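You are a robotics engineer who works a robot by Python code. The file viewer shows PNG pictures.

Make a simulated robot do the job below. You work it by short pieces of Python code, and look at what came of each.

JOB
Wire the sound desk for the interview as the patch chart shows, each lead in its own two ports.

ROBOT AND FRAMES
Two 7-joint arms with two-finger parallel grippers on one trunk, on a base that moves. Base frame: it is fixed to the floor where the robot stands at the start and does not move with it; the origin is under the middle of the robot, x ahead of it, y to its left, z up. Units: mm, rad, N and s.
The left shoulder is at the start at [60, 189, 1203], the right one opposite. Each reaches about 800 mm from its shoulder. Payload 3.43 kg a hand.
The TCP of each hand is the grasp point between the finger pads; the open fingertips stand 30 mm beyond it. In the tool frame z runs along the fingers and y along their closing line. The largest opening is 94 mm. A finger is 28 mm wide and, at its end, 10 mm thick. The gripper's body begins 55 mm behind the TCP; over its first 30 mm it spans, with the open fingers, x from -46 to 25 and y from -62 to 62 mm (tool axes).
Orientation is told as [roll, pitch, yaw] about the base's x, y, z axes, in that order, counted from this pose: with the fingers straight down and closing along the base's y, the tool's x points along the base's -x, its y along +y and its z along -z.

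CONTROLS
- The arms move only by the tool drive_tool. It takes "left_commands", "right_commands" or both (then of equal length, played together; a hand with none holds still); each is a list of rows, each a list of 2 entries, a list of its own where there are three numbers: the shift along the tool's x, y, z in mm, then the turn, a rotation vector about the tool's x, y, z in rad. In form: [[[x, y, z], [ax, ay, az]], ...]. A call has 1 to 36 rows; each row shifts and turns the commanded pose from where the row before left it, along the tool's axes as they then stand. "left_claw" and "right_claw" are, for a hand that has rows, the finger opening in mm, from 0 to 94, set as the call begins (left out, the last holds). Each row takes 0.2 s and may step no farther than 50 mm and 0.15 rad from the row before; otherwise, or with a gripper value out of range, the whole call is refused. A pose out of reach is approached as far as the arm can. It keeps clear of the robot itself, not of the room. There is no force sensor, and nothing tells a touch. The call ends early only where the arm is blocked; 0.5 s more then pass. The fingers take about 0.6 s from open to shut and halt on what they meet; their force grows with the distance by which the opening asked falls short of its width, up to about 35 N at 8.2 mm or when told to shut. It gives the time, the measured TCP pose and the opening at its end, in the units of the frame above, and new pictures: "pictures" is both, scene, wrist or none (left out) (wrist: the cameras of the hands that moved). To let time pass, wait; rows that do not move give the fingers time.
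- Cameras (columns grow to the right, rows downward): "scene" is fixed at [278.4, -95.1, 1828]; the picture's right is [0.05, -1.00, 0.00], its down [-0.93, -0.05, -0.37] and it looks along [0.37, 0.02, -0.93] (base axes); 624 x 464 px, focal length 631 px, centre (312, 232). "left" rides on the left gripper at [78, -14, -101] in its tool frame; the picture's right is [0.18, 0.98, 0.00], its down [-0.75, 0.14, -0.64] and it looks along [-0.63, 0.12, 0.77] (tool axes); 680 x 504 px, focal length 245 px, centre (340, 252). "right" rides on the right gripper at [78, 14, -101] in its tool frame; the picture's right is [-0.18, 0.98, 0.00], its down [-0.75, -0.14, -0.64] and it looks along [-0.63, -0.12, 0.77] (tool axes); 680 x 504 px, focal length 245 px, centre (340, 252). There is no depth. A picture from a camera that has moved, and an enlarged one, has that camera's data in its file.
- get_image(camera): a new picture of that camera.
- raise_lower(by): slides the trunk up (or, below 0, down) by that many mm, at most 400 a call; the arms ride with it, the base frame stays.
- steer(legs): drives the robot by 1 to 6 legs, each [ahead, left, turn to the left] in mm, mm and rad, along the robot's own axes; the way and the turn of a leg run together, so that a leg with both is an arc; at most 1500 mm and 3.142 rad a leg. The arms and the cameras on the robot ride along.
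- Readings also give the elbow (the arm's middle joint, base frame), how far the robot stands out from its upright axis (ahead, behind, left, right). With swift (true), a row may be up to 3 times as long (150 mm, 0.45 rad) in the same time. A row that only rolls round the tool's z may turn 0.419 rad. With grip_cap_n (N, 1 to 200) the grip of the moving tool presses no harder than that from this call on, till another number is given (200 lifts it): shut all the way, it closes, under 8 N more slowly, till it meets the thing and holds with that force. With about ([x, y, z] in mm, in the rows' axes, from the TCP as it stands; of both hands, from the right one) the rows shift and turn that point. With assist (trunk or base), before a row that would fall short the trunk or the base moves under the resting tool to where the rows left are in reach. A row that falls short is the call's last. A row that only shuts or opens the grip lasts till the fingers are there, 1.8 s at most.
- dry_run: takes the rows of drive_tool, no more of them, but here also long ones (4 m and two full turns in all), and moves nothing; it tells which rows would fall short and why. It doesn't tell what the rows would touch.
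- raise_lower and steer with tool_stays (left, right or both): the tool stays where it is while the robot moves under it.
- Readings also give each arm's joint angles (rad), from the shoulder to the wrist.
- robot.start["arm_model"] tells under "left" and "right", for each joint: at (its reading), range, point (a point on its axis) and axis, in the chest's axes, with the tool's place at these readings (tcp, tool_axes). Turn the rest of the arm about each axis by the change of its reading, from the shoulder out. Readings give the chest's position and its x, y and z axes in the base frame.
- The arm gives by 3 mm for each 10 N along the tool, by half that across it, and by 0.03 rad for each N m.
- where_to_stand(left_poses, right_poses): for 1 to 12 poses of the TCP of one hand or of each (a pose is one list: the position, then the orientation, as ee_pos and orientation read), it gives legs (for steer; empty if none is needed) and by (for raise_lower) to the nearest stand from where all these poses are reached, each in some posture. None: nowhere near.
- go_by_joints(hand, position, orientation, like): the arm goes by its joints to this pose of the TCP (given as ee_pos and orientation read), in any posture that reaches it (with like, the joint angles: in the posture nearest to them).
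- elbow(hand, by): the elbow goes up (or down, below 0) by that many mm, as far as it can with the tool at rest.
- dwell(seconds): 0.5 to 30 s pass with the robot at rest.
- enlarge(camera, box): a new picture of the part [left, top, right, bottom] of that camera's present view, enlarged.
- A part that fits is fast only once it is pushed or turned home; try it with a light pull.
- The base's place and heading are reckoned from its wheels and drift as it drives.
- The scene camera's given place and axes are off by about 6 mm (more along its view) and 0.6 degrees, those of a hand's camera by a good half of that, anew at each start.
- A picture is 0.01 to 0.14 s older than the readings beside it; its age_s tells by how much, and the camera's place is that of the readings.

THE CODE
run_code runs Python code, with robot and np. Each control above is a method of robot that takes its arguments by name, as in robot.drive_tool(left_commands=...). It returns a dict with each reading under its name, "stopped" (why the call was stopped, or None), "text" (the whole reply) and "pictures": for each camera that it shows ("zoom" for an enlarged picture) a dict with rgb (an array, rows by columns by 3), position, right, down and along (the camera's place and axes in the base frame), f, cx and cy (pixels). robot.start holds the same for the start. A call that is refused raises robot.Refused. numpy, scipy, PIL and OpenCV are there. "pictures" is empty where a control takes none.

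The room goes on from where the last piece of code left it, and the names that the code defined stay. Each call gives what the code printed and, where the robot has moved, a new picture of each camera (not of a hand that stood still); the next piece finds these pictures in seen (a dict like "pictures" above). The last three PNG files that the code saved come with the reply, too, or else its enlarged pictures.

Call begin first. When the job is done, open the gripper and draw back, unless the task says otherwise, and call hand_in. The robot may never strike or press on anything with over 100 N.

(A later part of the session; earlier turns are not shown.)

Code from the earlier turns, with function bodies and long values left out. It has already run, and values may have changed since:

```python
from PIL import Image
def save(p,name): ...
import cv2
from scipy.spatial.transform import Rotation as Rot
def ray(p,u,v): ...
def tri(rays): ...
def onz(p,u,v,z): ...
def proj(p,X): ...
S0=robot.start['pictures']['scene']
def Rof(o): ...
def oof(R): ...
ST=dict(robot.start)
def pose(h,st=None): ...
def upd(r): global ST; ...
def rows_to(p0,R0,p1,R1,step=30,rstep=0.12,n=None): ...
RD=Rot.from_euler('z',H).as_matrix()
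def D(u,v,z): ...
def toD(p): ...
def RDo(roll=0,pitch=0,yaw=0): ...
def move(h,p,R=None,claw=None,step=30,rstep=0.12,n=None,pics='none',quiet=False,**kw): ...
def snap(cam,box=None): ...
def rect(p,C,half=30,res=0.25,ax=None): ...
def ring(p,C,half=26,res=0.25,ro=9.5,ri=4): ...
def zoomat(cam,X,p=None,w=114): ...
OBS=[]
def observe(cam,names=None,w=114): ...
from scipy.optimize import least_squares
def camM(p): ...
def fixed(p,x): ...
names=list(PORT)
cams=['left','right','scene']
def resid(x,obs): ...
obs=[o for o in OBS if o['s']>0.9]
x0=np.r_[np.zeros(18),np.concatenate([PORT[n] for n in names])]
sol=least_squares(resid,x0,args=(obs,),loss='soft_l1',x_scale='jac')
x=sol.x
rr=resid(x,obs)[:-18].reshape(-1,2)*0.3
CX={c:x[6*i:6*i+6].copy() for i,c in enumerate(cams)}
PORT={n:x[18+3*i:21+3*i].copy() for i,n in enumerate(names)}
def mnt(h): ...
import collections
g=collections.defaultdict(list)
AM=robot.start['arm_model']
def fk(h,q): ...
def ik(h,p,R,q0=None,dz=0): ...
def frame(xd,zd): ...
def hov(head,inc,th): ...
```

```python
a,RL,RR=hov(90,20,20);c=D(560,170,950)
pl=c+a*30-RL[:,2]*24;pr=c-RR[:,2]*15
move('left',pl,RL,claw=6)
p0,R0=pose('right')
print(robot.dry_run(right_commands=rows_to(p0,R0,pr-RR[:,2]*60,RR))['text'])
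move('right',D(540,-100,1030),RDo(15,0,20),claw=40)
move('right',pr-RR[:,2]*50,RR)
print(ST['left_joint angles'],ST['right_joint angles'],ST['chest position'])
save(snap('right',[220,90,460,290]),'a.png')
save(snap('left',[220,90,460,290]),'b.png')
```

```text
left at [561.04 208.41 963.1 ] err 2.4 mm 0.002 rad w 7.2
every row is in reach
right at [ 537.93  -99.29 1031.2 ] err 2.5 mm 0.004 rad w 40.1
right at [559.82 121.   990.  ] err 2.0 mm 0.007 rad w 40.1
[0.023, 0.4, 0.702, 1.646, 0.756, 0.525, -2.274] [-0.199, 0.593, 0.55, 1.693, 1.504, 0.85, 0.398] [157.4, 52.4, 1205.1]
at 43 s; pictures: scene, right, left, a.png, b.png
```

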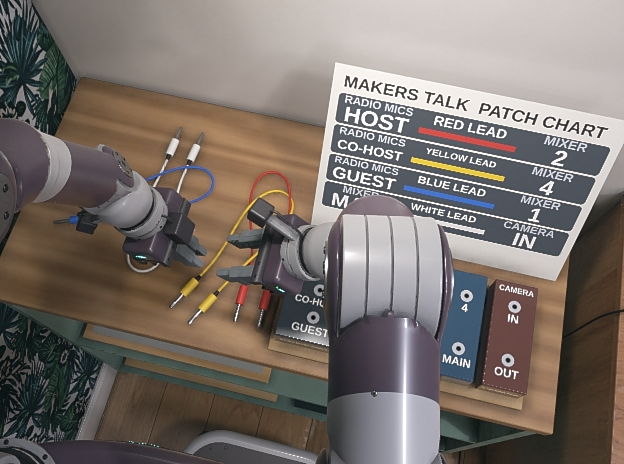

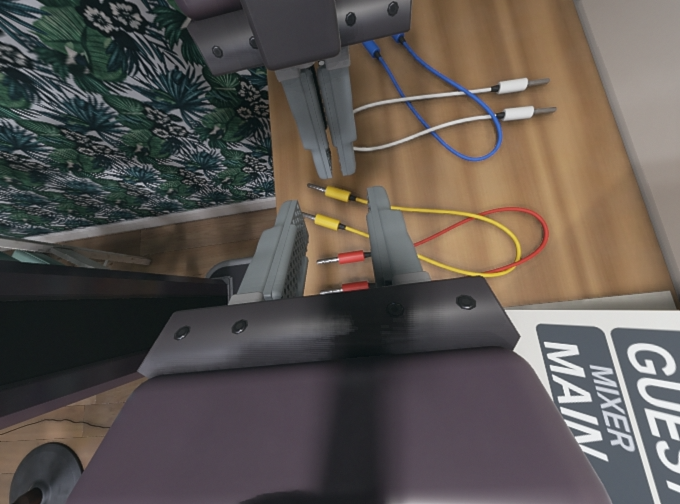

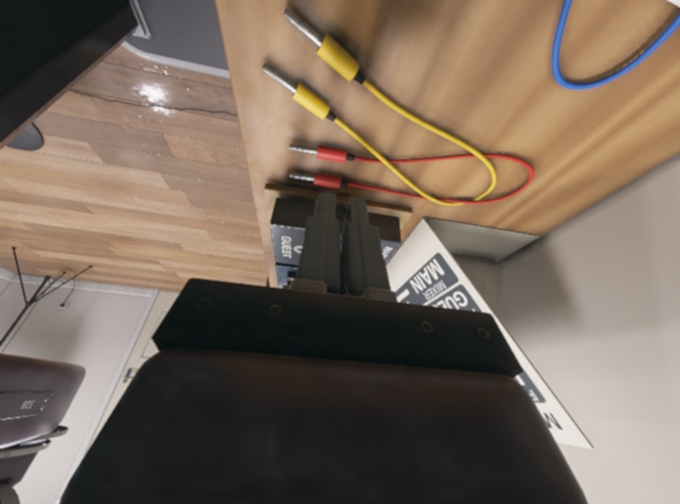

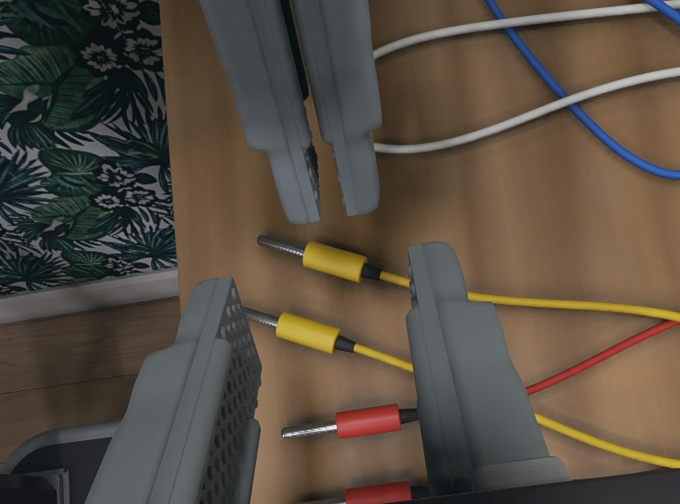

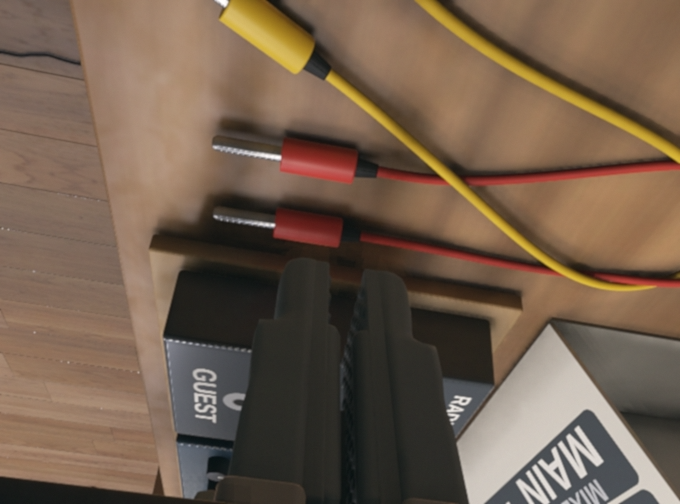

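```python
def cs(cam,box=None):
    p=snap(cam,box);return fixed(p,CX[cam])
A=cs('right',[220,90,460,290]);B=cs('left',[220,90,460,290]);B2=cs('left');SS=fixed(S0,CX['scene'])
for n,ra,rb in [('r1tip',(282,433),(213,143)),('r1front',(337,424),(283,156)),('r1back',(400,417),(355,168))]:
    X,e=tri([ray(A,*ra),ray(B,*rb)]);print(n,toD(X),e,proj(SS,X))
for n,ra,rb in [('y1tip',(258,240),(286,9)),('y1front',(306,254),(322,45)),('y1back',(364,269),(354,71)),('y1rel',(380,274),(364,79))]:
    X,e=tri([ray(A,*ra),ray(B2,*rb)]);print(n,toD(X),e,proj(SS,X))
# left finger tips in the left tool frame
t,R=pose('left')
for ra,rb in [((318,220),(327,261)),((347,214),(364,270))]: 
    print('tip',R.T@(tri([ray(A,*ra),ray(B,*rb)])[0]-t))
move('left',D(550,200,990),RDo(-20,0,0))
save(snap('right',[220,20,460,220]),'a.png')
```

```text
r1tip [510.45 141.05 811.94] [0.2, 0.2] [233.75 319.7 ]
r1front [539.55 141.88 812.92] [0.62, 0.62] [238.17 302.47]
r1back [570.88 141.56 811.41] [0.29, 0.29] [243.7 284.9]
y1tip [507.39 248.94 810.5 ] [1.24, 1.24] [169.86 306.52]
y1front [533.6  234.99 813.41] [1.45, 1.45] [182.62 292.9 ]
y1back [561.76 222.45 810.88] [0.1, 0.1] [195.34 279.15]
y1rel [570.37 218.4  810.86] [0.73, 0.73] [199.23 274.89]
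tip [ 3.27 -5.07 45.64]
tip [ 2.98  5.12 44.84]
left at [549.09 197.45 989.3 ] err 2.8 mm 0.005 rad w 7.2
at 47 s; pictures: scene, left, a.png
```

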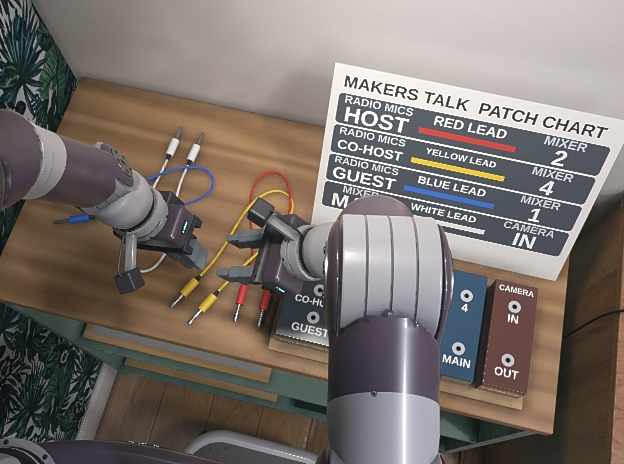

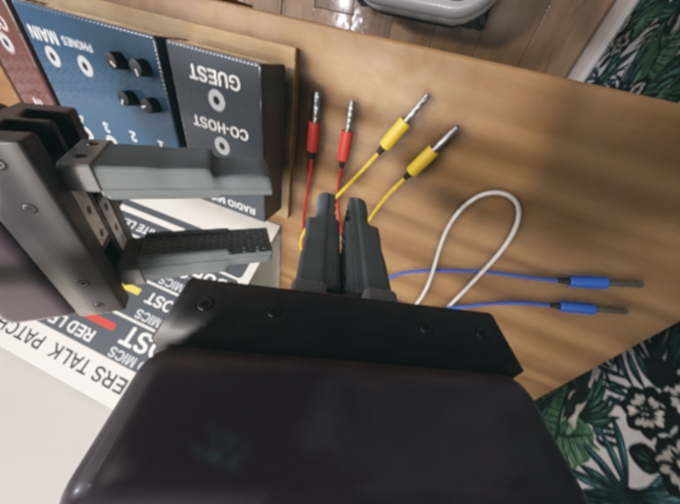

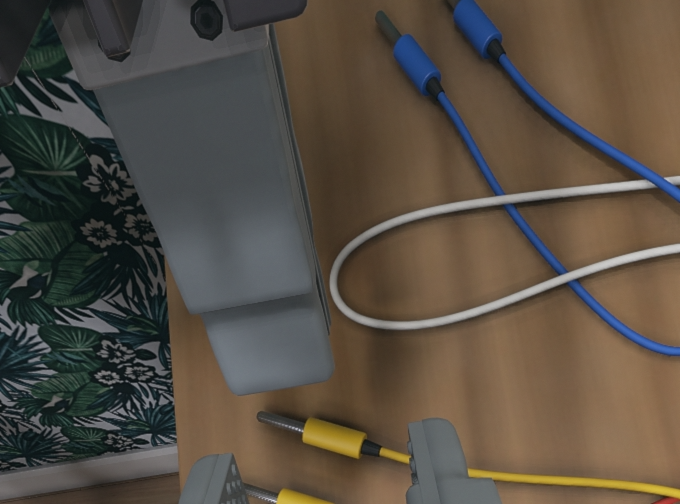

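```python
from PIL import ImageDraw
Z=cs('right',[220,20,460,220]);t,R=pose('left')
print([proj(Z,t+R@[sx*14,-13.6,30]) for sx in (1,-1)])
ZP=812.
def top(p,C,half=60,res=0.25,grid=10,name='a.png',marks=()):
    im,X=rect(p,np.array(C,float),half,res);I=Image.fromarray(im);d=ImageDraw.Draw(I);c=toD(C)
    n=im.shape[0]
    for u in np.arange(np.ceil((c[0]-half)/grid)*grid,c[0]+half,grid):
        y=(c[0]+half-u)/res;d.line([(0,y),(8,y)],fill='white');d.text((10,y-5),'%d'%u,fill='white')
    for v in np.arange(np.ceil((c[1]-half)/grid)*grid,c[1]+half,grid):
        xx=(c[1]+half-v)/res;d.line([(xx,0),(xx,8)],fill='white');d.text((xx-8,10),'%d'%v,fill='white')
    for m in marks:
        m=toD(m);xx=(c[1]+half-m[1])/res;y=(c[0]+half-m[0])/res
        d.line([(xx-5,y),(xx+5,y)],fill='lime');d.line([(xx,y-5),(xx,y+5)],fill='lime')
    if name: I.save(name)
    return I
def cmask(im,col):
    hsv=cv2.cvtColor(im,cv2.COLOR_RGB2HSV).astype(int);h,s,v=hsv[...,0],hsv[...,1],hsv[...,2]
    if col=='yellow': m=(h>=19)&(h<=35)&(s>140)&(v>60)
    if col=='red': m=((h<=6)|(h>=170))&(s>120)&(v>40)
    if col=='blue': m=(h>=103)&(h<=125)&(s>120)&(v>40)
    if col=='white': m=(s<55)&(v>120)
    return m.astype(np.uint8)
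def findplug(p,col,C,head,res=0.25,name='a.png'):
    # C: rough barrel centre, head: rough pin heading (deg, desk frame). returns barrel centre and heading
    im,X=rect(p,np.array(C,float),45,res);m=cmask(im,col)
    m=cv2.morphologyEx(m,cv2.MORPH_CLOSE,np.ones((5,5),np.uint8))
    m=cv2.morphologyEx(m,cv2.MORPH_OPEN,cv2.getStructuringElement(cv2.MORPH_ELLIPSE,(33,33)))
    n,lab,st,cen=cv2.connectedComponentsWithStats(m);k=1+np.argmin(np.linalg.norm(cen[1:]-im.shape[0]/2,axis=1))
    P=X[lab==k];c=P.mean(0);w,V=np.linalg.eigh(np.cov((P-c).T));e=toD(V[:,2]);hd=np.degrees(np.arctan2(e[1],e[0]))
    hd=head+((hd-head+90)%180-90);a=D(np.cos(np.radians(hd)),np.sin(np.radians(hd)),0)
    print(col,'centre',toD(c),'head %.1f'%hd,'size',np.sqrt(12*w[1:]))
    top(p,c+a*10,50,name=name,marks=[c,c+a*15.5,c+a*45.5,c-a*25.5])
    return c,hd
def Ldown(hd): 
    return frame(D(np.cos(np.radians(hd)),np.sin(np.radians(hd)),0),[0,0,-1])
move('right',D(500,-200,1030),RDo(0,0,0))
c0=onz(SS,208,302,ZP);print(toD(c0))
hd=155;a=Ldown(hd)[:,0]
move('left',c0-a*20+[0,0,110],Ldown(hd),claw=24)
z=fixed(zoomat('left',c0+a*10,w=200),CX['left']);c,hd=findplug(z,'yellow',c0,155,name='a.png')
z=fixed(zoomat('scene',c0+a*10,w=104),CX['scene']);findplug(z,'yellow',c0,155,name='b.png')
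```

```text
[array([227.59, 397.9 ]), array([328.78, 380.86])]
right at [ 499.06 -200.56 1029.5 ] err 1.2 mm 0.006 rad w 40.1
[528.95 190.25 812.  ]
left at [546.08 182.41 922.2 ] err 1.2 mm 0.007 rad w 24.1
yellow centre [529.16 191.17 812.  ] head 153.5 size [13.46 31.13]
yellow centre [527.7  190.19 812.  ] head 153.5 size [14.44 31.34]
at 52 s; pictures: scene, right, left, a.png, b.png
```

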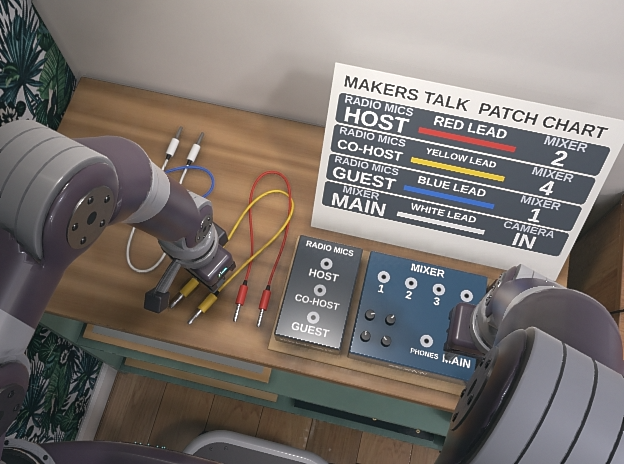

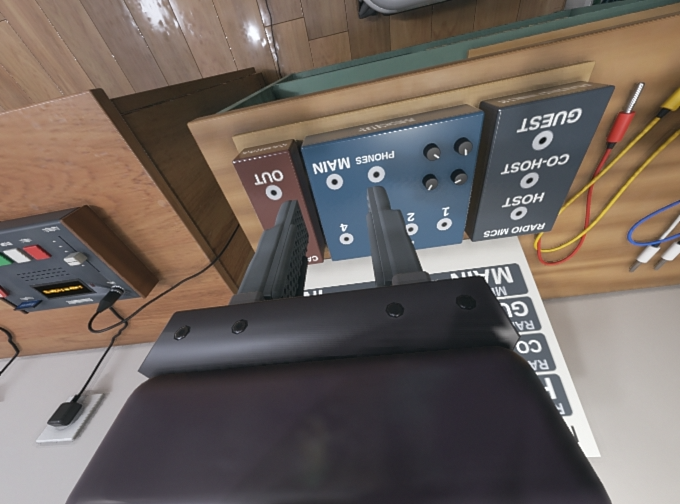

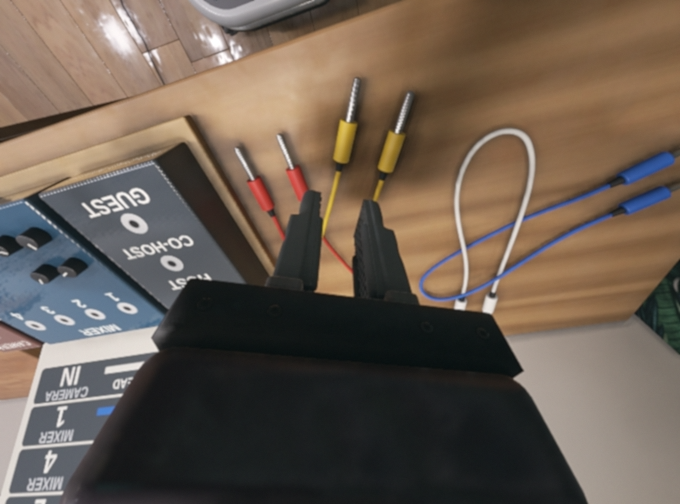

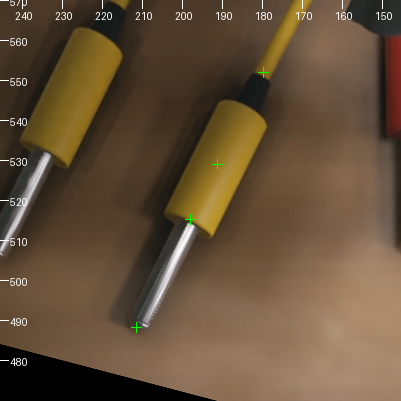

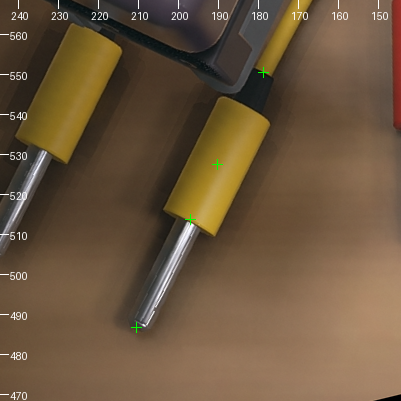

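```python
hd=154.5;RLd=Ldown(hd);a=RLd[:,0];g=c+a*35.0
move('left',[g[0],g[1],870],RLd)
move('left',[g[0],g[1],845],RLd,step=12)
move('left',[g[0],g[1],836.5],RLd,step=5)
save(snap('left',[270,130,410,240]),'a.png')
t,R=pose('left');z=cs('right');print(proj(z,t+R@[0,0,30]))
u,v=proj(z,t+R@[0,0,30])
```

```text
left at [499.   205.85 869.5 ] err 1.6 mm 0.001 rad w 24.1
left at [498.  208.4 843.2] err 2.8 mm 0.002 rad w 24.1
left at [496.87 203.7  836.4 ] err 2.6 mm 0.005 rad w 24.1
[719.33  58.36]
at 56 s; pictures: scene, left, a.png
```

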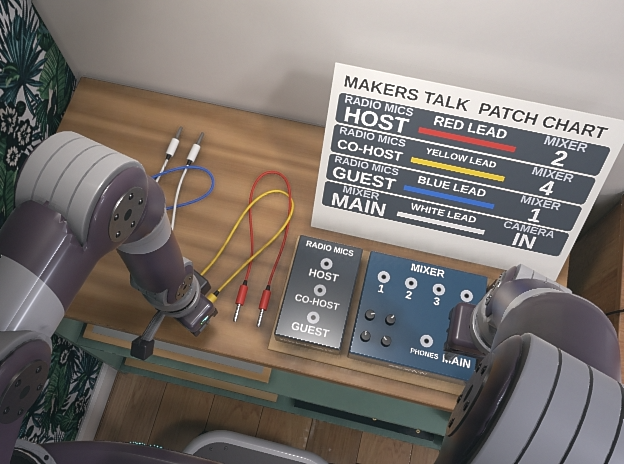

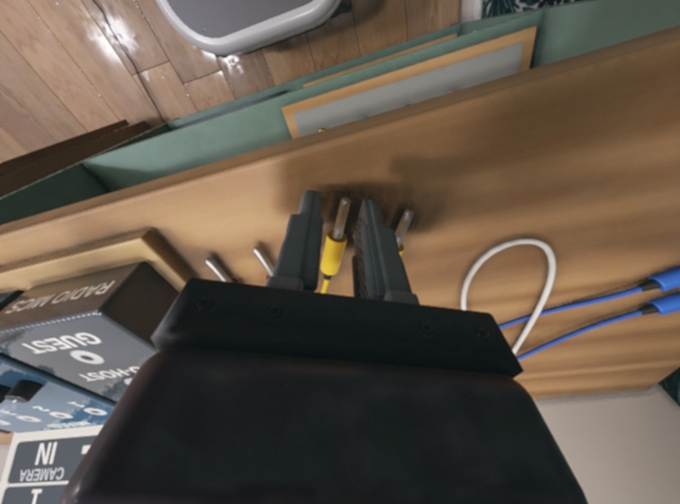

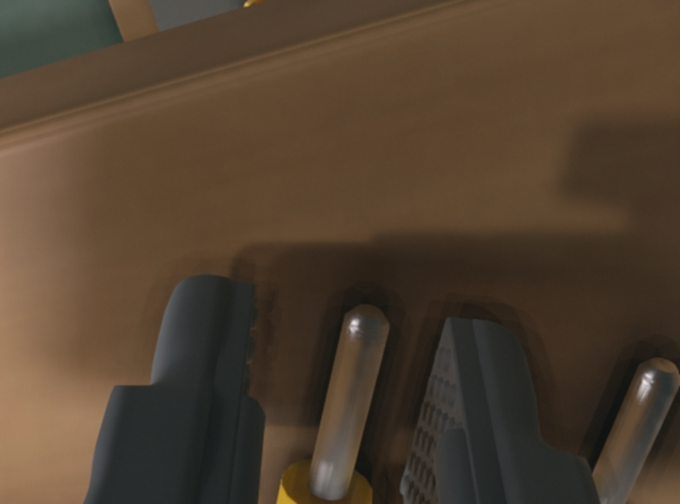

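```python
EST={h:pose(h) for h in('left','right')}
def blend(h,p,R,k=0.3):
    pm,Rm=pose(h)
    if np.linalg.norm(pm-p)>5 or np.linalg.norm(Rot.from_matrix(R.T@Rm).as_rotvec())>0.03: k=1
    EST[h]=(p+k*(pm-p),R@Rot.from_rotvec(k*Rot.from_matrix(R.T@Rm).as_rotvec()).as_matrix())
def move(h,p,R=None,claw=None,step=30,rstep=0.12,n=None,quiet=False,k=0.3,**kw):
    p=np.array(p,float);p0,R0=EST[h]
    if R is None: R=R0
    rows=rows_to(p0,R0,p,R,step,rstep,n);r=None
    while rows:
        ch,rows=rows[:36],rows[36:]
        a={h+'_commands':ch}
        if claw is not None: a[h+'_claw']=claw
        r=upd(robot.drive_tool(**a,**kw))
        if r.get('stopped'): break
    p1,R1=pose(h);blend(h,p,R,k)
    e=np.linalg.norm(p1-p);er=np.linalg.norm(Rot.from_matrix(R1.T@R).as_rotvec())
    if not quiet or e>3 or er>0.03: print(h,'at',toD(p1),'err',toD(p1-p),'%.3f rad'%er,'w',ST[h+'_width'])
    if r.get('stopped'): raise RuntimeError(r['stopped'])
    return r
def rel(h,d,**kw): return move(h,EST[h][0]+D(*d),**kw)
def grip(h,w,**kw):
    upd(robot.drive_tool(**{h+'_commands':[[[0,0,0],[0,0,0]]]*2,h+'_claw':w},**kw));print(h,'width',ST[h+'_width'])
grip('left',0)
rel('left',[10,0,60],step=15)
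save(snap('left',[270,150,410,270]),'a.png')
save(snap('scene',[130,220,290,340]),'b.png')
```

```text
left width 0.3
left at [506.55 203.12 896.9 ] err [-0.32 -0.58  0.5 ] 0.001 rad w 0.3
at 58 s; pictures: scene, left, a.png, b.png
```

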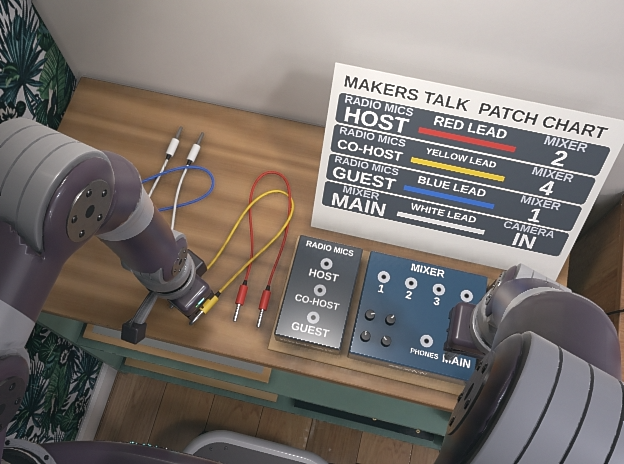

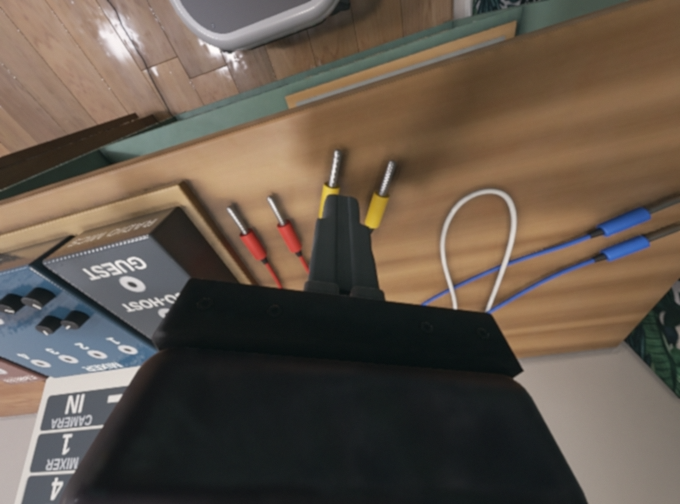

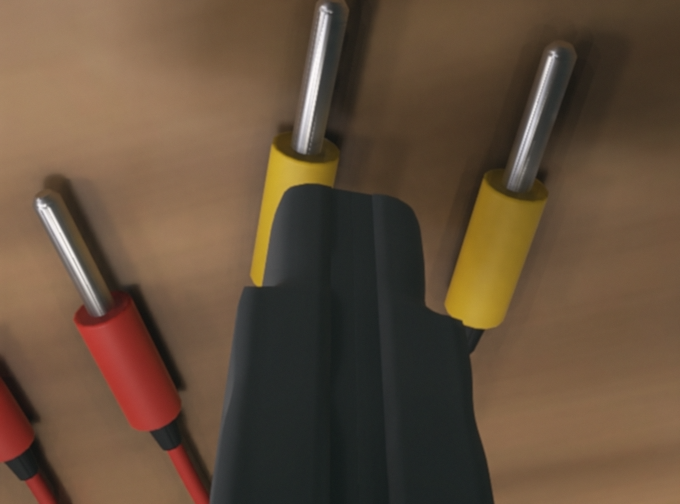

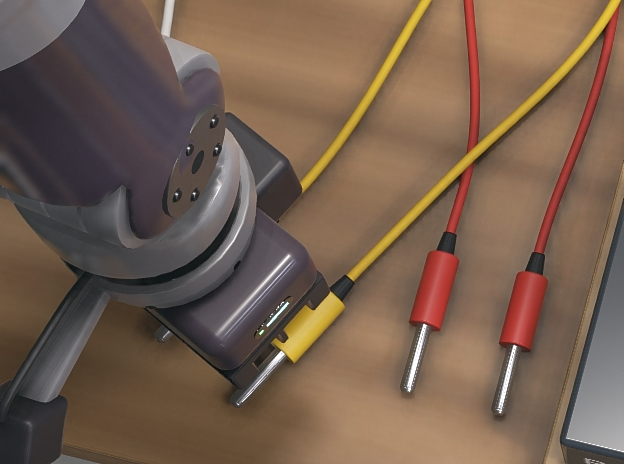

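```python
zs=cs('scene',[130,220,290,340]);zl=cs('left',[270,150,410,270])
print(zs['f'],zl['f'])
X,e=tri([ray(zs,236,405),ray(zl,330,0)]);print(toD(X),e)
move('left',c-a*20+[0,0,110],Ldown(155),claw=24)
z=fixed(zoomat('left',c0+a*10,w=200),CX['left']);findplug(z,'yellow',c0,155,name='a.png')
z=fixed(zoomat('scene',c0+a*10,w=104),CX['scene']);findplug(z,'yellow',c0,155,name='b.png')
```

```text
2441.6 1027.7
[487.9  208.55 806.14] [0.81, 0.81]
left at [546.6 181.8 924.3] err [-0.61 -0.76  2.3 ] 0.003 rad w 24.0
yellow centre [528.89 187.4  812.  ] head 153.4 size [13.45 31.2 ]
yellow centre [526.67 187.49 812.  ] head 153.3 size [14.46 31.23]
at 59 s; pictures: scene, left, a.png, b.png
```

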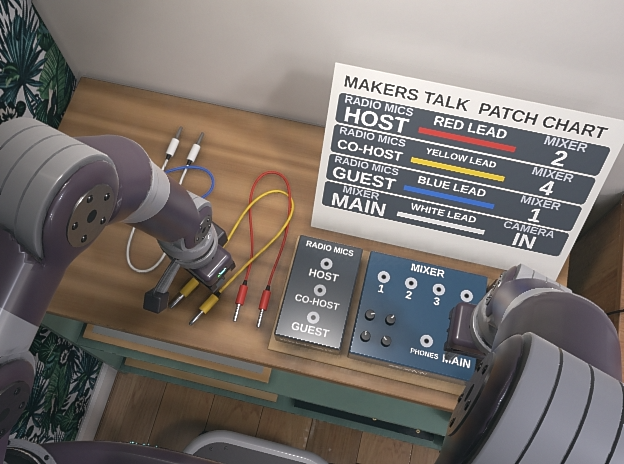

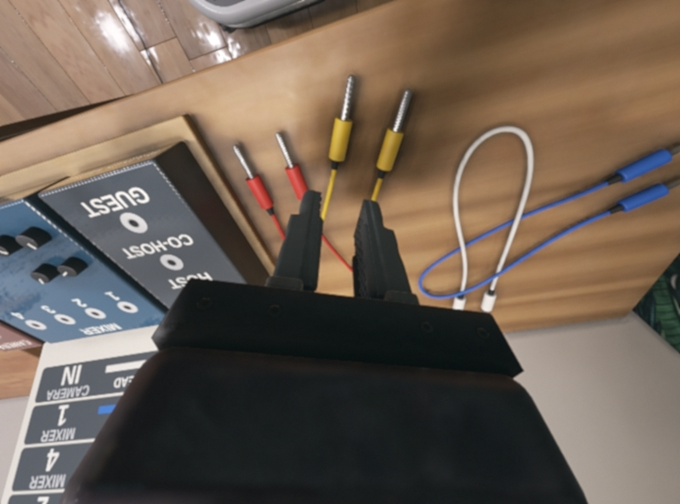

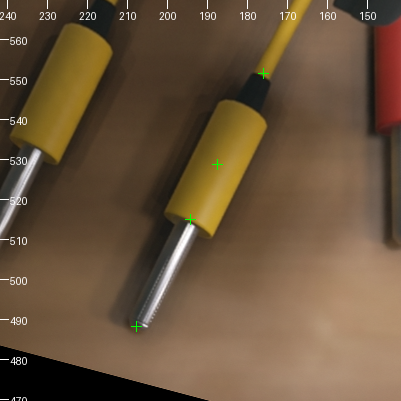

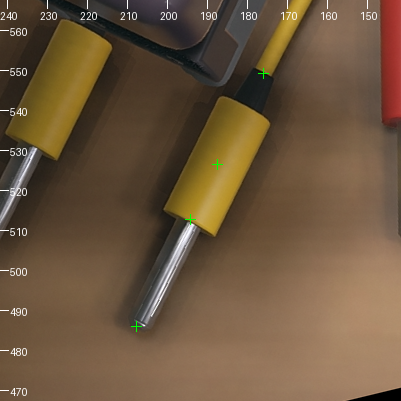

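```python
c0=D(528,187.5,812);rays=[]
for (du,dv,dz,ro,pi,ya) in [(20,0,90,0,0,0),(0,-10,90,0,0,-90),(-10,10,100,0,0,-140),(10,20,110,0,0,70),(0,60,80,-30,0,-90+0)]:
    R=RDo(0,0,ya) if ro==0 else frame(D(0,1,0),D(0,-0.5,-0.866))
    move('left',c0+D(du,dv,dz),R,claw=70,quiet=True,k=0.6)
    z=fixed(zoomat('left',c0,w=160),CX['left']);cc,_=findplug(z,'yellow',c0,155,name=None)
    o=z['position'];rays.append((o,(cc-o)/np.linalg.norm(cc-o)));print(toD(rays[-1][1]))
X,e=tri(rays);print(toD(X),e)
Image.new('RGB',(8,8)).save('a.png')
```

```text
yellow centre [528.28 187.3  812.  ] head 153.5 size [13.72 31.19]
[ 0.29  0.07 -0.95]
yellow centre [528.81 188.34 812.  ] head 153.2 size [13.72 30.94]
[ 0.07 -0.34 -0.94]
yellow centre [529.57 188.53 812.  ] head 153.5 size [13.95 30.72]
[-0.2  -0.32 -0.93]
left at [524.68 201.52 915.4 ] err [-13.32  -5.98  -6.6 ] 1.671 rad w 70.3
yellow centre [526.36 187.4  812.  ] head 153.3 size [13.47 31.72]
[-0.35 -0.02 -0.94]
left at [523.67 202.54 914.7 ] err [ -4.33 -44.96  22.7 ] 1.819 rad w 70.3
yellow centre [528.3  187.18 812.  ] head 153.7 size [13.52 31.79]
[-0.36 -0.05 -0.93]
[528.29 187.7  811.97] [0.4, 0.79, 1.42, 1.85, 0.53]
at 69 s; pictures: scene, left, a.png
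```

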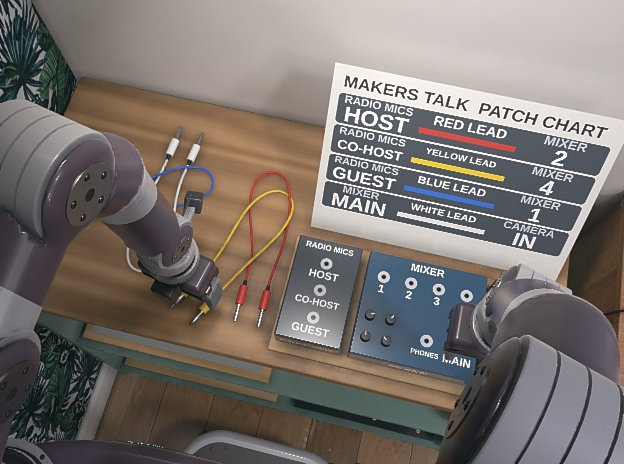

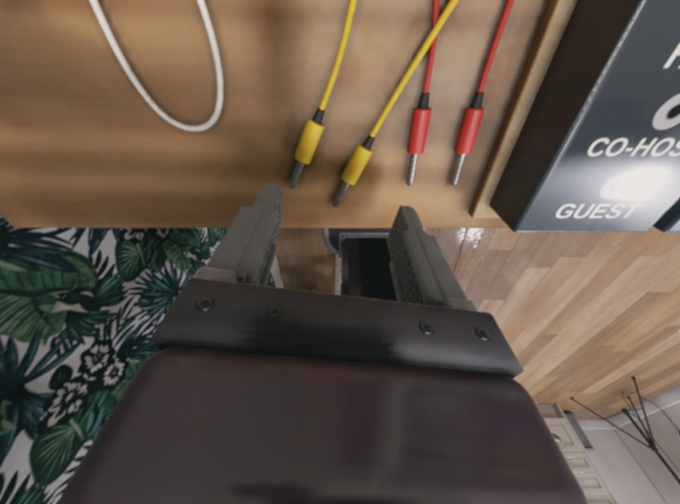

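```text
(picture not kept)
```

```python
print(ST['left_joint angles'])
move('left',c0+D(0,0,100),RDo(0,0,-100),claw=24,k=0.6)
hd=154.5;RLd=Ldown(hd);a=RLd[:,0];c=D(528.3,187.6,812);g=c+a*35
move('left',[g[0],g[1],880],RLd,k=0.6)
move('left',[g[0],g[1],850],RLd,step=12,k=0.4)
def gray(p): return cv2.cvtColor(np.ascontiguousarray(p['rgb']).astype(np.uint8),cv2.COLOR_RGB2GRAY).astype(np.float32)
for zz in [842,840,838,836.5,835,833.5,832]:
    move('left',[g[0],g[1],zz],RLd,step=5,k=0.0,quiet=True)
    p=cs('left',[280,190,400,280]);m=cmask(p['rgb'].astype(np.uint8),'yellow')
    m=cv2.morphologyEx(m,cv2.MORPH_OPEN,np.ones((25,25),np.uint8));n,lab,st,cen=cv2.connectedComponentsWithStats(m);k=1+np.argmax(st[1:,4])
    print(zz,toD(pose('left')[0]),'cam z %.1f'%p['position'][2],cen[k])
save(p,'a.png')
```

```text
[-0.213, 0.81, 0.155, 2.079, -0.113, 0.096, -3.002]
left at [527.94 188.8  910.3 ] err [-0.06  1.3  -1.7 ] 0.004 rad w 23.7
left at [495.48 203.54 881.1 ] err [-1.23  0.87  1.1 ] 0.004 rad w 23.7
left at [497.06 202.21 850.2 ] err [ 0.35 -0.46  0.2 ] 0.005 rad w 23.7
842 [498.03 201.38 842.8 ] cam z 946.2 [289.56 345.57]
840 [497.27 202.15 839.4 ] cam z 944.0 [286.26 361.71]
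838 [496.55 203.24 836.5 ] cam z 941.6 [284.17 372.61]
836.5 [497.94 202.38 837.  ] cam z 938.5 [284.87 379.7 ]
835 [497.39 202.07 834.2 ] cam z 937.5 [289.25 389.62]
833.5 [496.86 202.68 832.5 ] cam z 937.1 [284.04 394.34]
832 [497.12 202.43 831.6 ] cam z 934.5 [282.89 406.23]
at 81 s; pictures: scene, left, a.png
```

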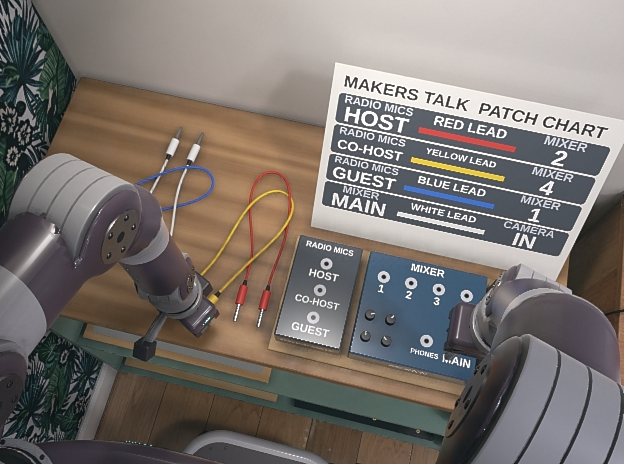

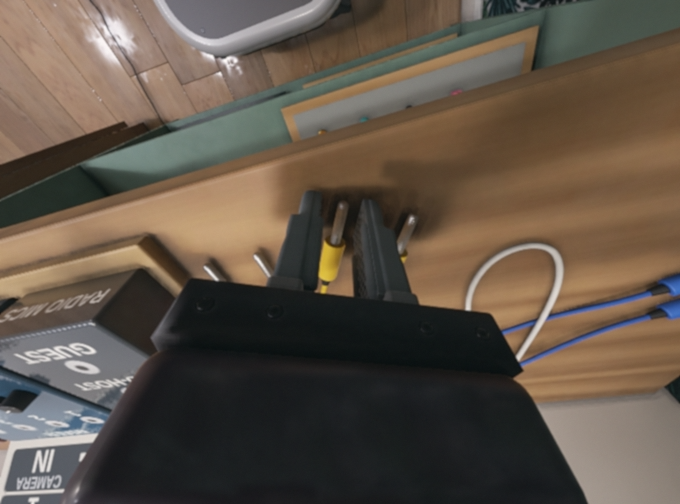

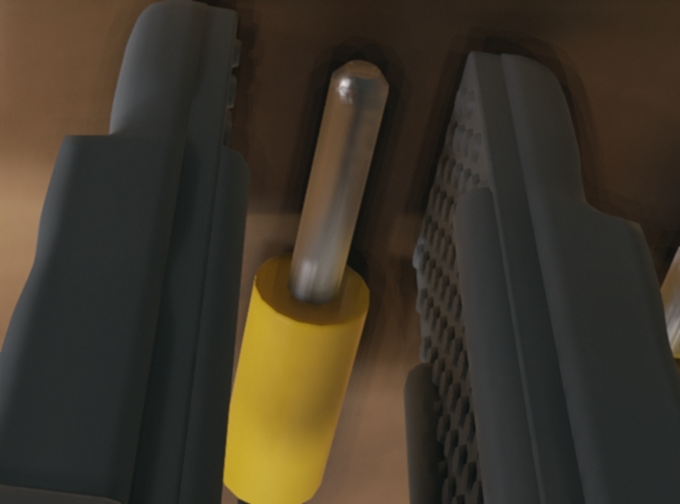

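```python
last=cen[k][1]
for zz in [830.5,829,827.5,826,824.5]:
    move('left',[g[0],g[1],zz],RLd,step=5,k=0.0,quiet=True)
    p=cs('left',[280,190,400,280]);m=cmask(p['rgb'].astype(np.uint8),'yellow')
    m=cv2.morphologyEx(m,cv2.MORPH_OPEN,np.ones((25,25),np.uint8));n,lab,st,cen=cv2.connectedComponentsWithStats(m);k=1+np.argmax(st[1:,4])
    print(zz,toD(pose('left')[0]),'cam z %.1f'%p['position'][2],cen[k],st[k])
    if cen[k][1]-last<1.5: break
    last=cen[k][1]
save(p,'a.png')
```

```text
830.5 [496.16 203.16 831.  ] cam z 933.8 [287.28 407.96] [  224   308   134   196 19609]
829 [497.8  202.05 830.1 ] cam z 933.9 [281.92 409.34] [  223   311   128   193 19213]
at 82 s; pictures: scene, a.png
```

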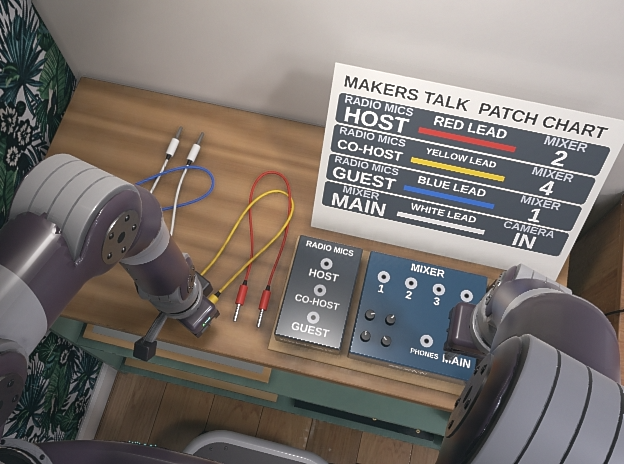

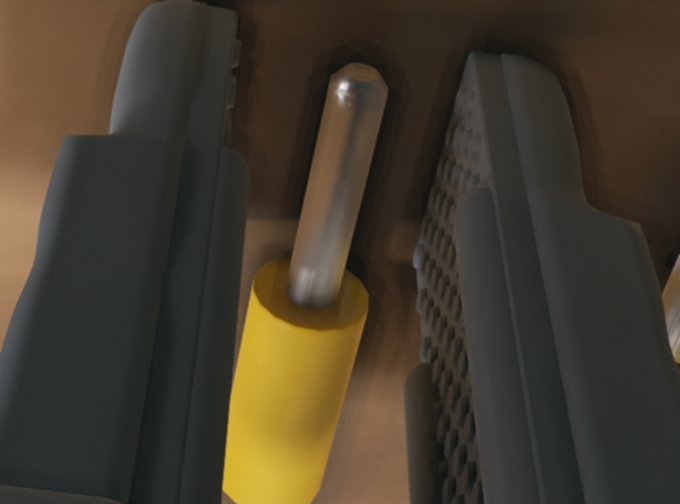

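```python
move('left',[g[0],g[1],831.8],RLd,step=5,k=0.0)
grip('left',0,grip_cap_n=15)
grip('left',0)
rel('left',[10,0,60],step=15)
save(snap('left',[270,150,410,270]),'a.png')
save(snap('scene',[130,220,290,340]),'b.png')
```

```text
left at [497.83 203.48 831.5 ] err [ 1.12  0.81 -0.3 ] 0.002 rad w 23.7
left width 5.2
left width 5.2
left at [507.12 202.31 891.2 ] err [ 0.41 -0.35 -0.6 ] 0.005 rad w 0.2
at 87 s; pictures: scene, left, a.png, b.png
```

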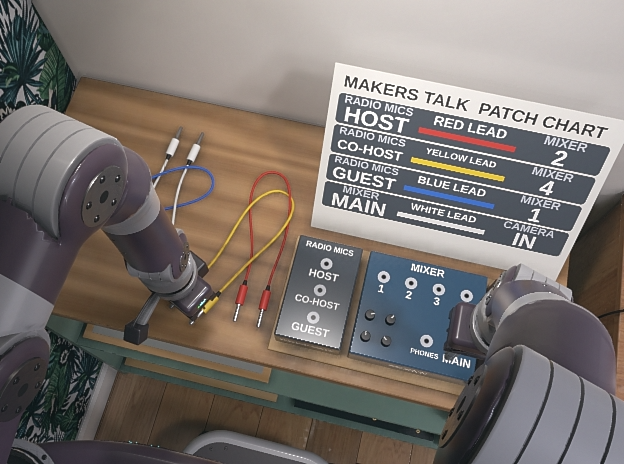

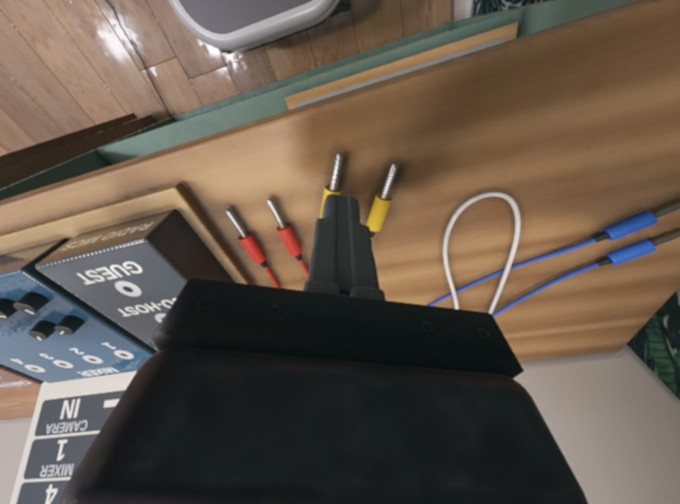

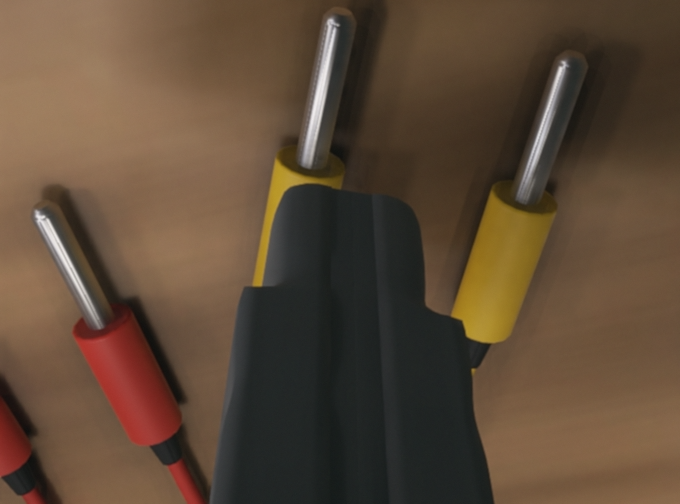

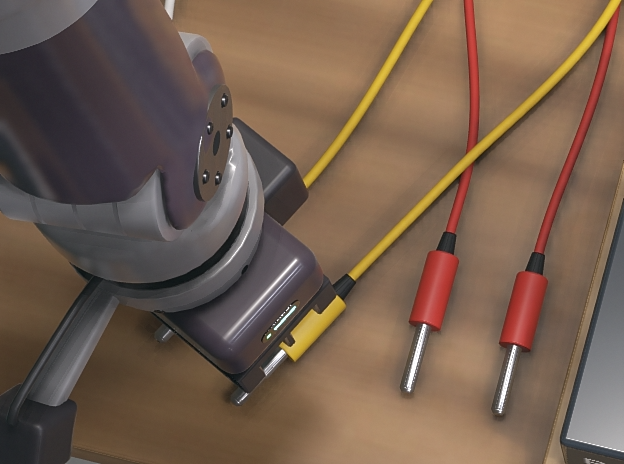

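```python
def tile(ps,name,w=340):
    ims=[Image.fromarray(p['rgb'].astype(np.uint8)) if isinstance(p,dict) else p for p in ps]
    ims=[i.resize((w,int(i.height*w/i.width))) for i in ims];nc=min(3,len(ims)) if len(ims)!=4 else 2;nr=-(-len(ims)//nc);hh=max(i.height for i in ims)
    T=Image.new('RGB',(w*nc,hh*nr))
    for j,i in enumerate(ims): T.paste(i,((j%nc)*w,(j//nc)*hh))
    T.save(name)
grip('left',24)
move('left',[g[0],g[1],850],RLd,step=12,k=0.2)
move('left',[g[0],g[1],831.3],RLd,step=6,k=0.0)
ps=[cs('left',[280,180,400,270])]
grip('left',0,grip_cap_n=15);ps.append(cs('left',[280,180,400,270]))
for dz in (2,3,5,10):
    rel('left',[0,0,dz],step=2.5,k=0);ps.append(cs('left',[280,180,400,270]))
tile(ps,'a.png')
```

```text
left width 23.9
left at [495.66 204.18 850.4 ] err [-1.05  1.52  0.4 ] 0.004 rad w 23.9
left at [497.2  202.54 830.8 ] err [ 0.49 -0.12 -0.5 ] 0.005 rad w 23.9
left width 5.4
left at [497.29 201.54 832.6 ] err [ 0.58 -1.12 -0.7 ] 0.004 rad w 5.4
left at [497.52 201.39 836.3 ] err [ 0.81 -1.28  0.  ] 0.004 rad w 5.4
left at [497.05 203.84 841.7 ] err [0.34 1.17 0.4 ] 0.004 rad w 5.4
left at [496.96 202.19 850.6 ] err [ 0.25 -0.47 -0.7 ] 0.004 rad w 5.4
at 95 s; pictures: scene, left, a.png
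```

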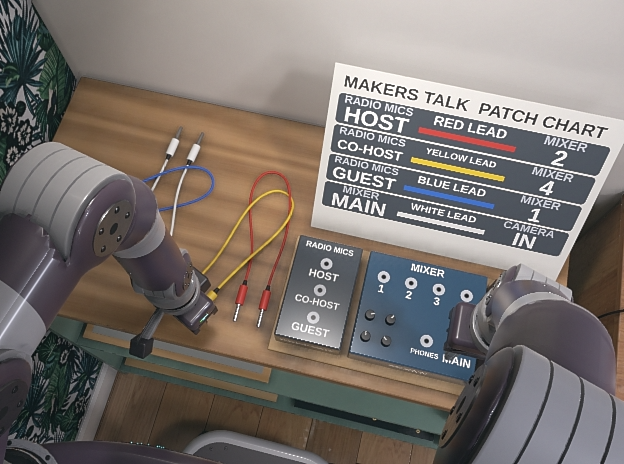

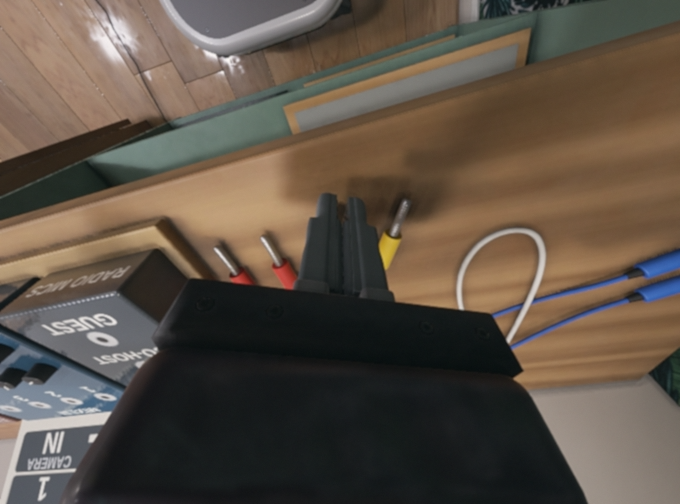

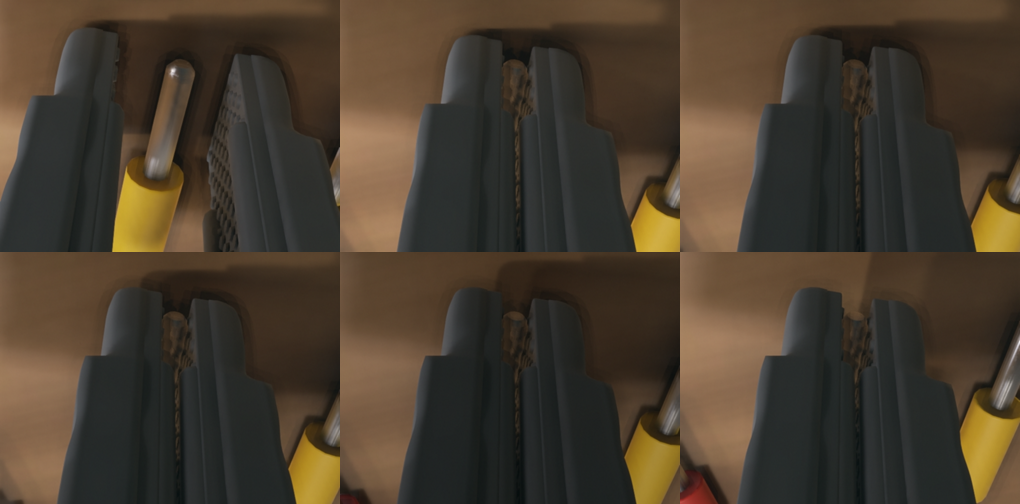

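```python
def look(h,cam_pos,target,up=(0,0,1),off=22):
    # tool pose such that the camera is at cam_pos and sees target 'off' deg above its picture centre
    d=np.array(target,float)-cam_pos;d/=np.linalg.norm(d)
    s=-1 if h=='left' else 1
    al=np.array([-0.631,-s*0.118,0.767]);dn=np.array([-0.754,-s*0.14,-0.642]);o=np.radians(off)
    dt=al*np.cos(o)-dn*np.sin(o);dt/=np.linalg.norm(dt)
    F1=frame([1,0,0],dt);F2=frame(up,d);R=F2@F1.T
    return cam_pos-R@np.array([78,s*14.5,-101]),R
t=EST['left'][0]
p,R=look('right',D(440,-20,1000),D(520,190,815));print(toD(p),np.degrees(oof(RD.T@R)),ik('right',p,R))
a_,RL,RR=hov(90,20,20)
print(toD(RR[:,2]),toD(R[:,2]))
```

```text
[455.38  44.07 889.75] [   3.43   68.15 -110.85] (array([ 0.01,  0.15,  1.64,  1.36,  1.94,  0.94, -0.01]), np.float64(53.18124176685705))
[ 0.    0.77 -0.64] [ 0.39  0.84 -0.37]
at 95 s; pictures: none, as the robot has not moved
```

```python
move('right',D(500,-100,1030),RDo(15,0,20),k=0.6)
a_,RL,RR=hov(80,20,20)
move('right',D(480,30,950),RR,k=0.6)
z=fixed(zoomat('right',D(520,195,830),w=114),CX['right']);save(z,'a.png')
t,R=pose('left');print([proj(z,t+R@[sx*14,-13,30]+[0,0,4]) for sx in(1,-1)])
```

```text
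right at [ 499.82 -100.21 1031.6 ] err [-0.18 -0.21  1.6 ] 0.006 rad w 40.1
right at [479.27  30.46 948.9 ] err [-0.73  0.46 -1.1 ] 0.005 rad w 40.1
[array([129.92, 347.55]), array([269.23, 354.31])]
at 101 s; pictures: scene, right, a.png
```

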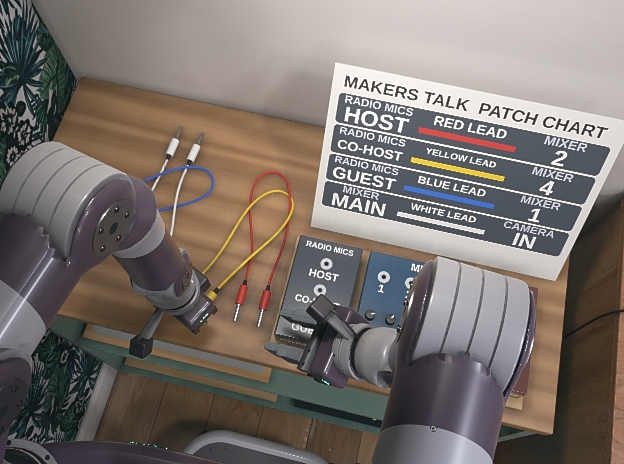

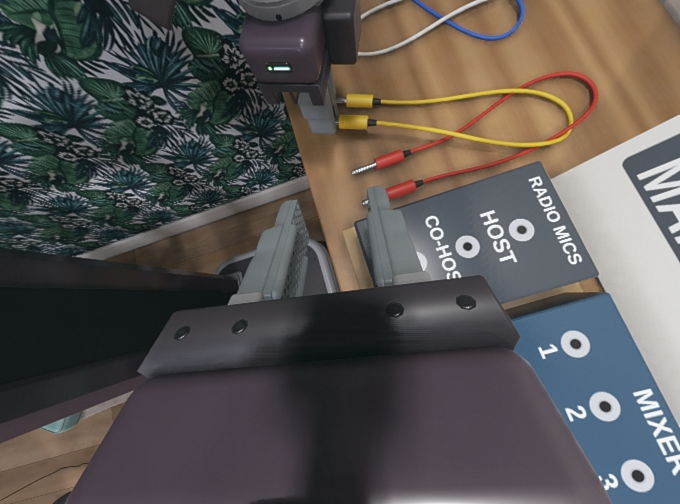

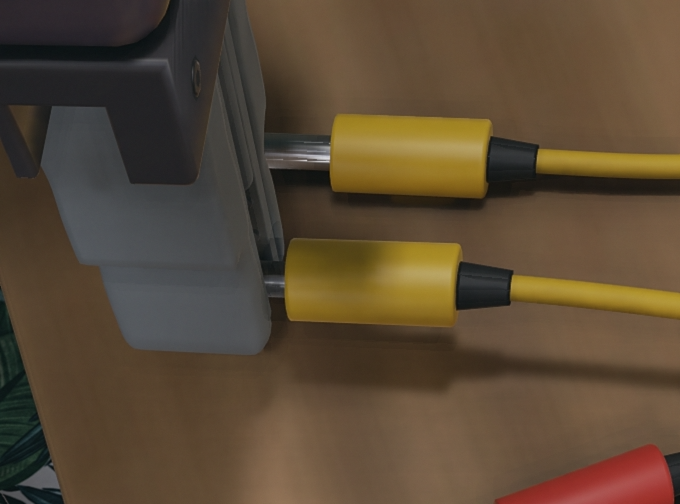

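```python
def rv(w=130):
    t,R=pose('left');return fixed(zoomat('right',t+R@[-35,0,24],w=w),CX['right'])
ps=[rv()]
grip('left',0,grip_cap_n=30);ps.append(rv())
for dz in (10,10,10,15):
    rel('left',[dz*0.2,0,dz],step=4,k=0.1);ps.append(rv())
    if ST['left_width']<3: break
tile(ps,'a.png')
```

```text
left width 4.8
left at [499.28 202.84 860.9 ] err [ 0.57  0.18 -0.4 ] 0.004 rad w 4.8
left at [500.59 202.38 870.7 ] err [-0.18 -0.3  -0.56] 0.003 rad w 4.8
left at [503.51 203.05 880.  ] err [ 0.77  0.39 -1.2 ] 0.005 rad w 4.8
left at [507.37 201.55 894.2 ] err [ 1.54 -1.15 -1.88] 0.003 rad w 4.8
at 106 s; pictures: scene, left, a.png
```

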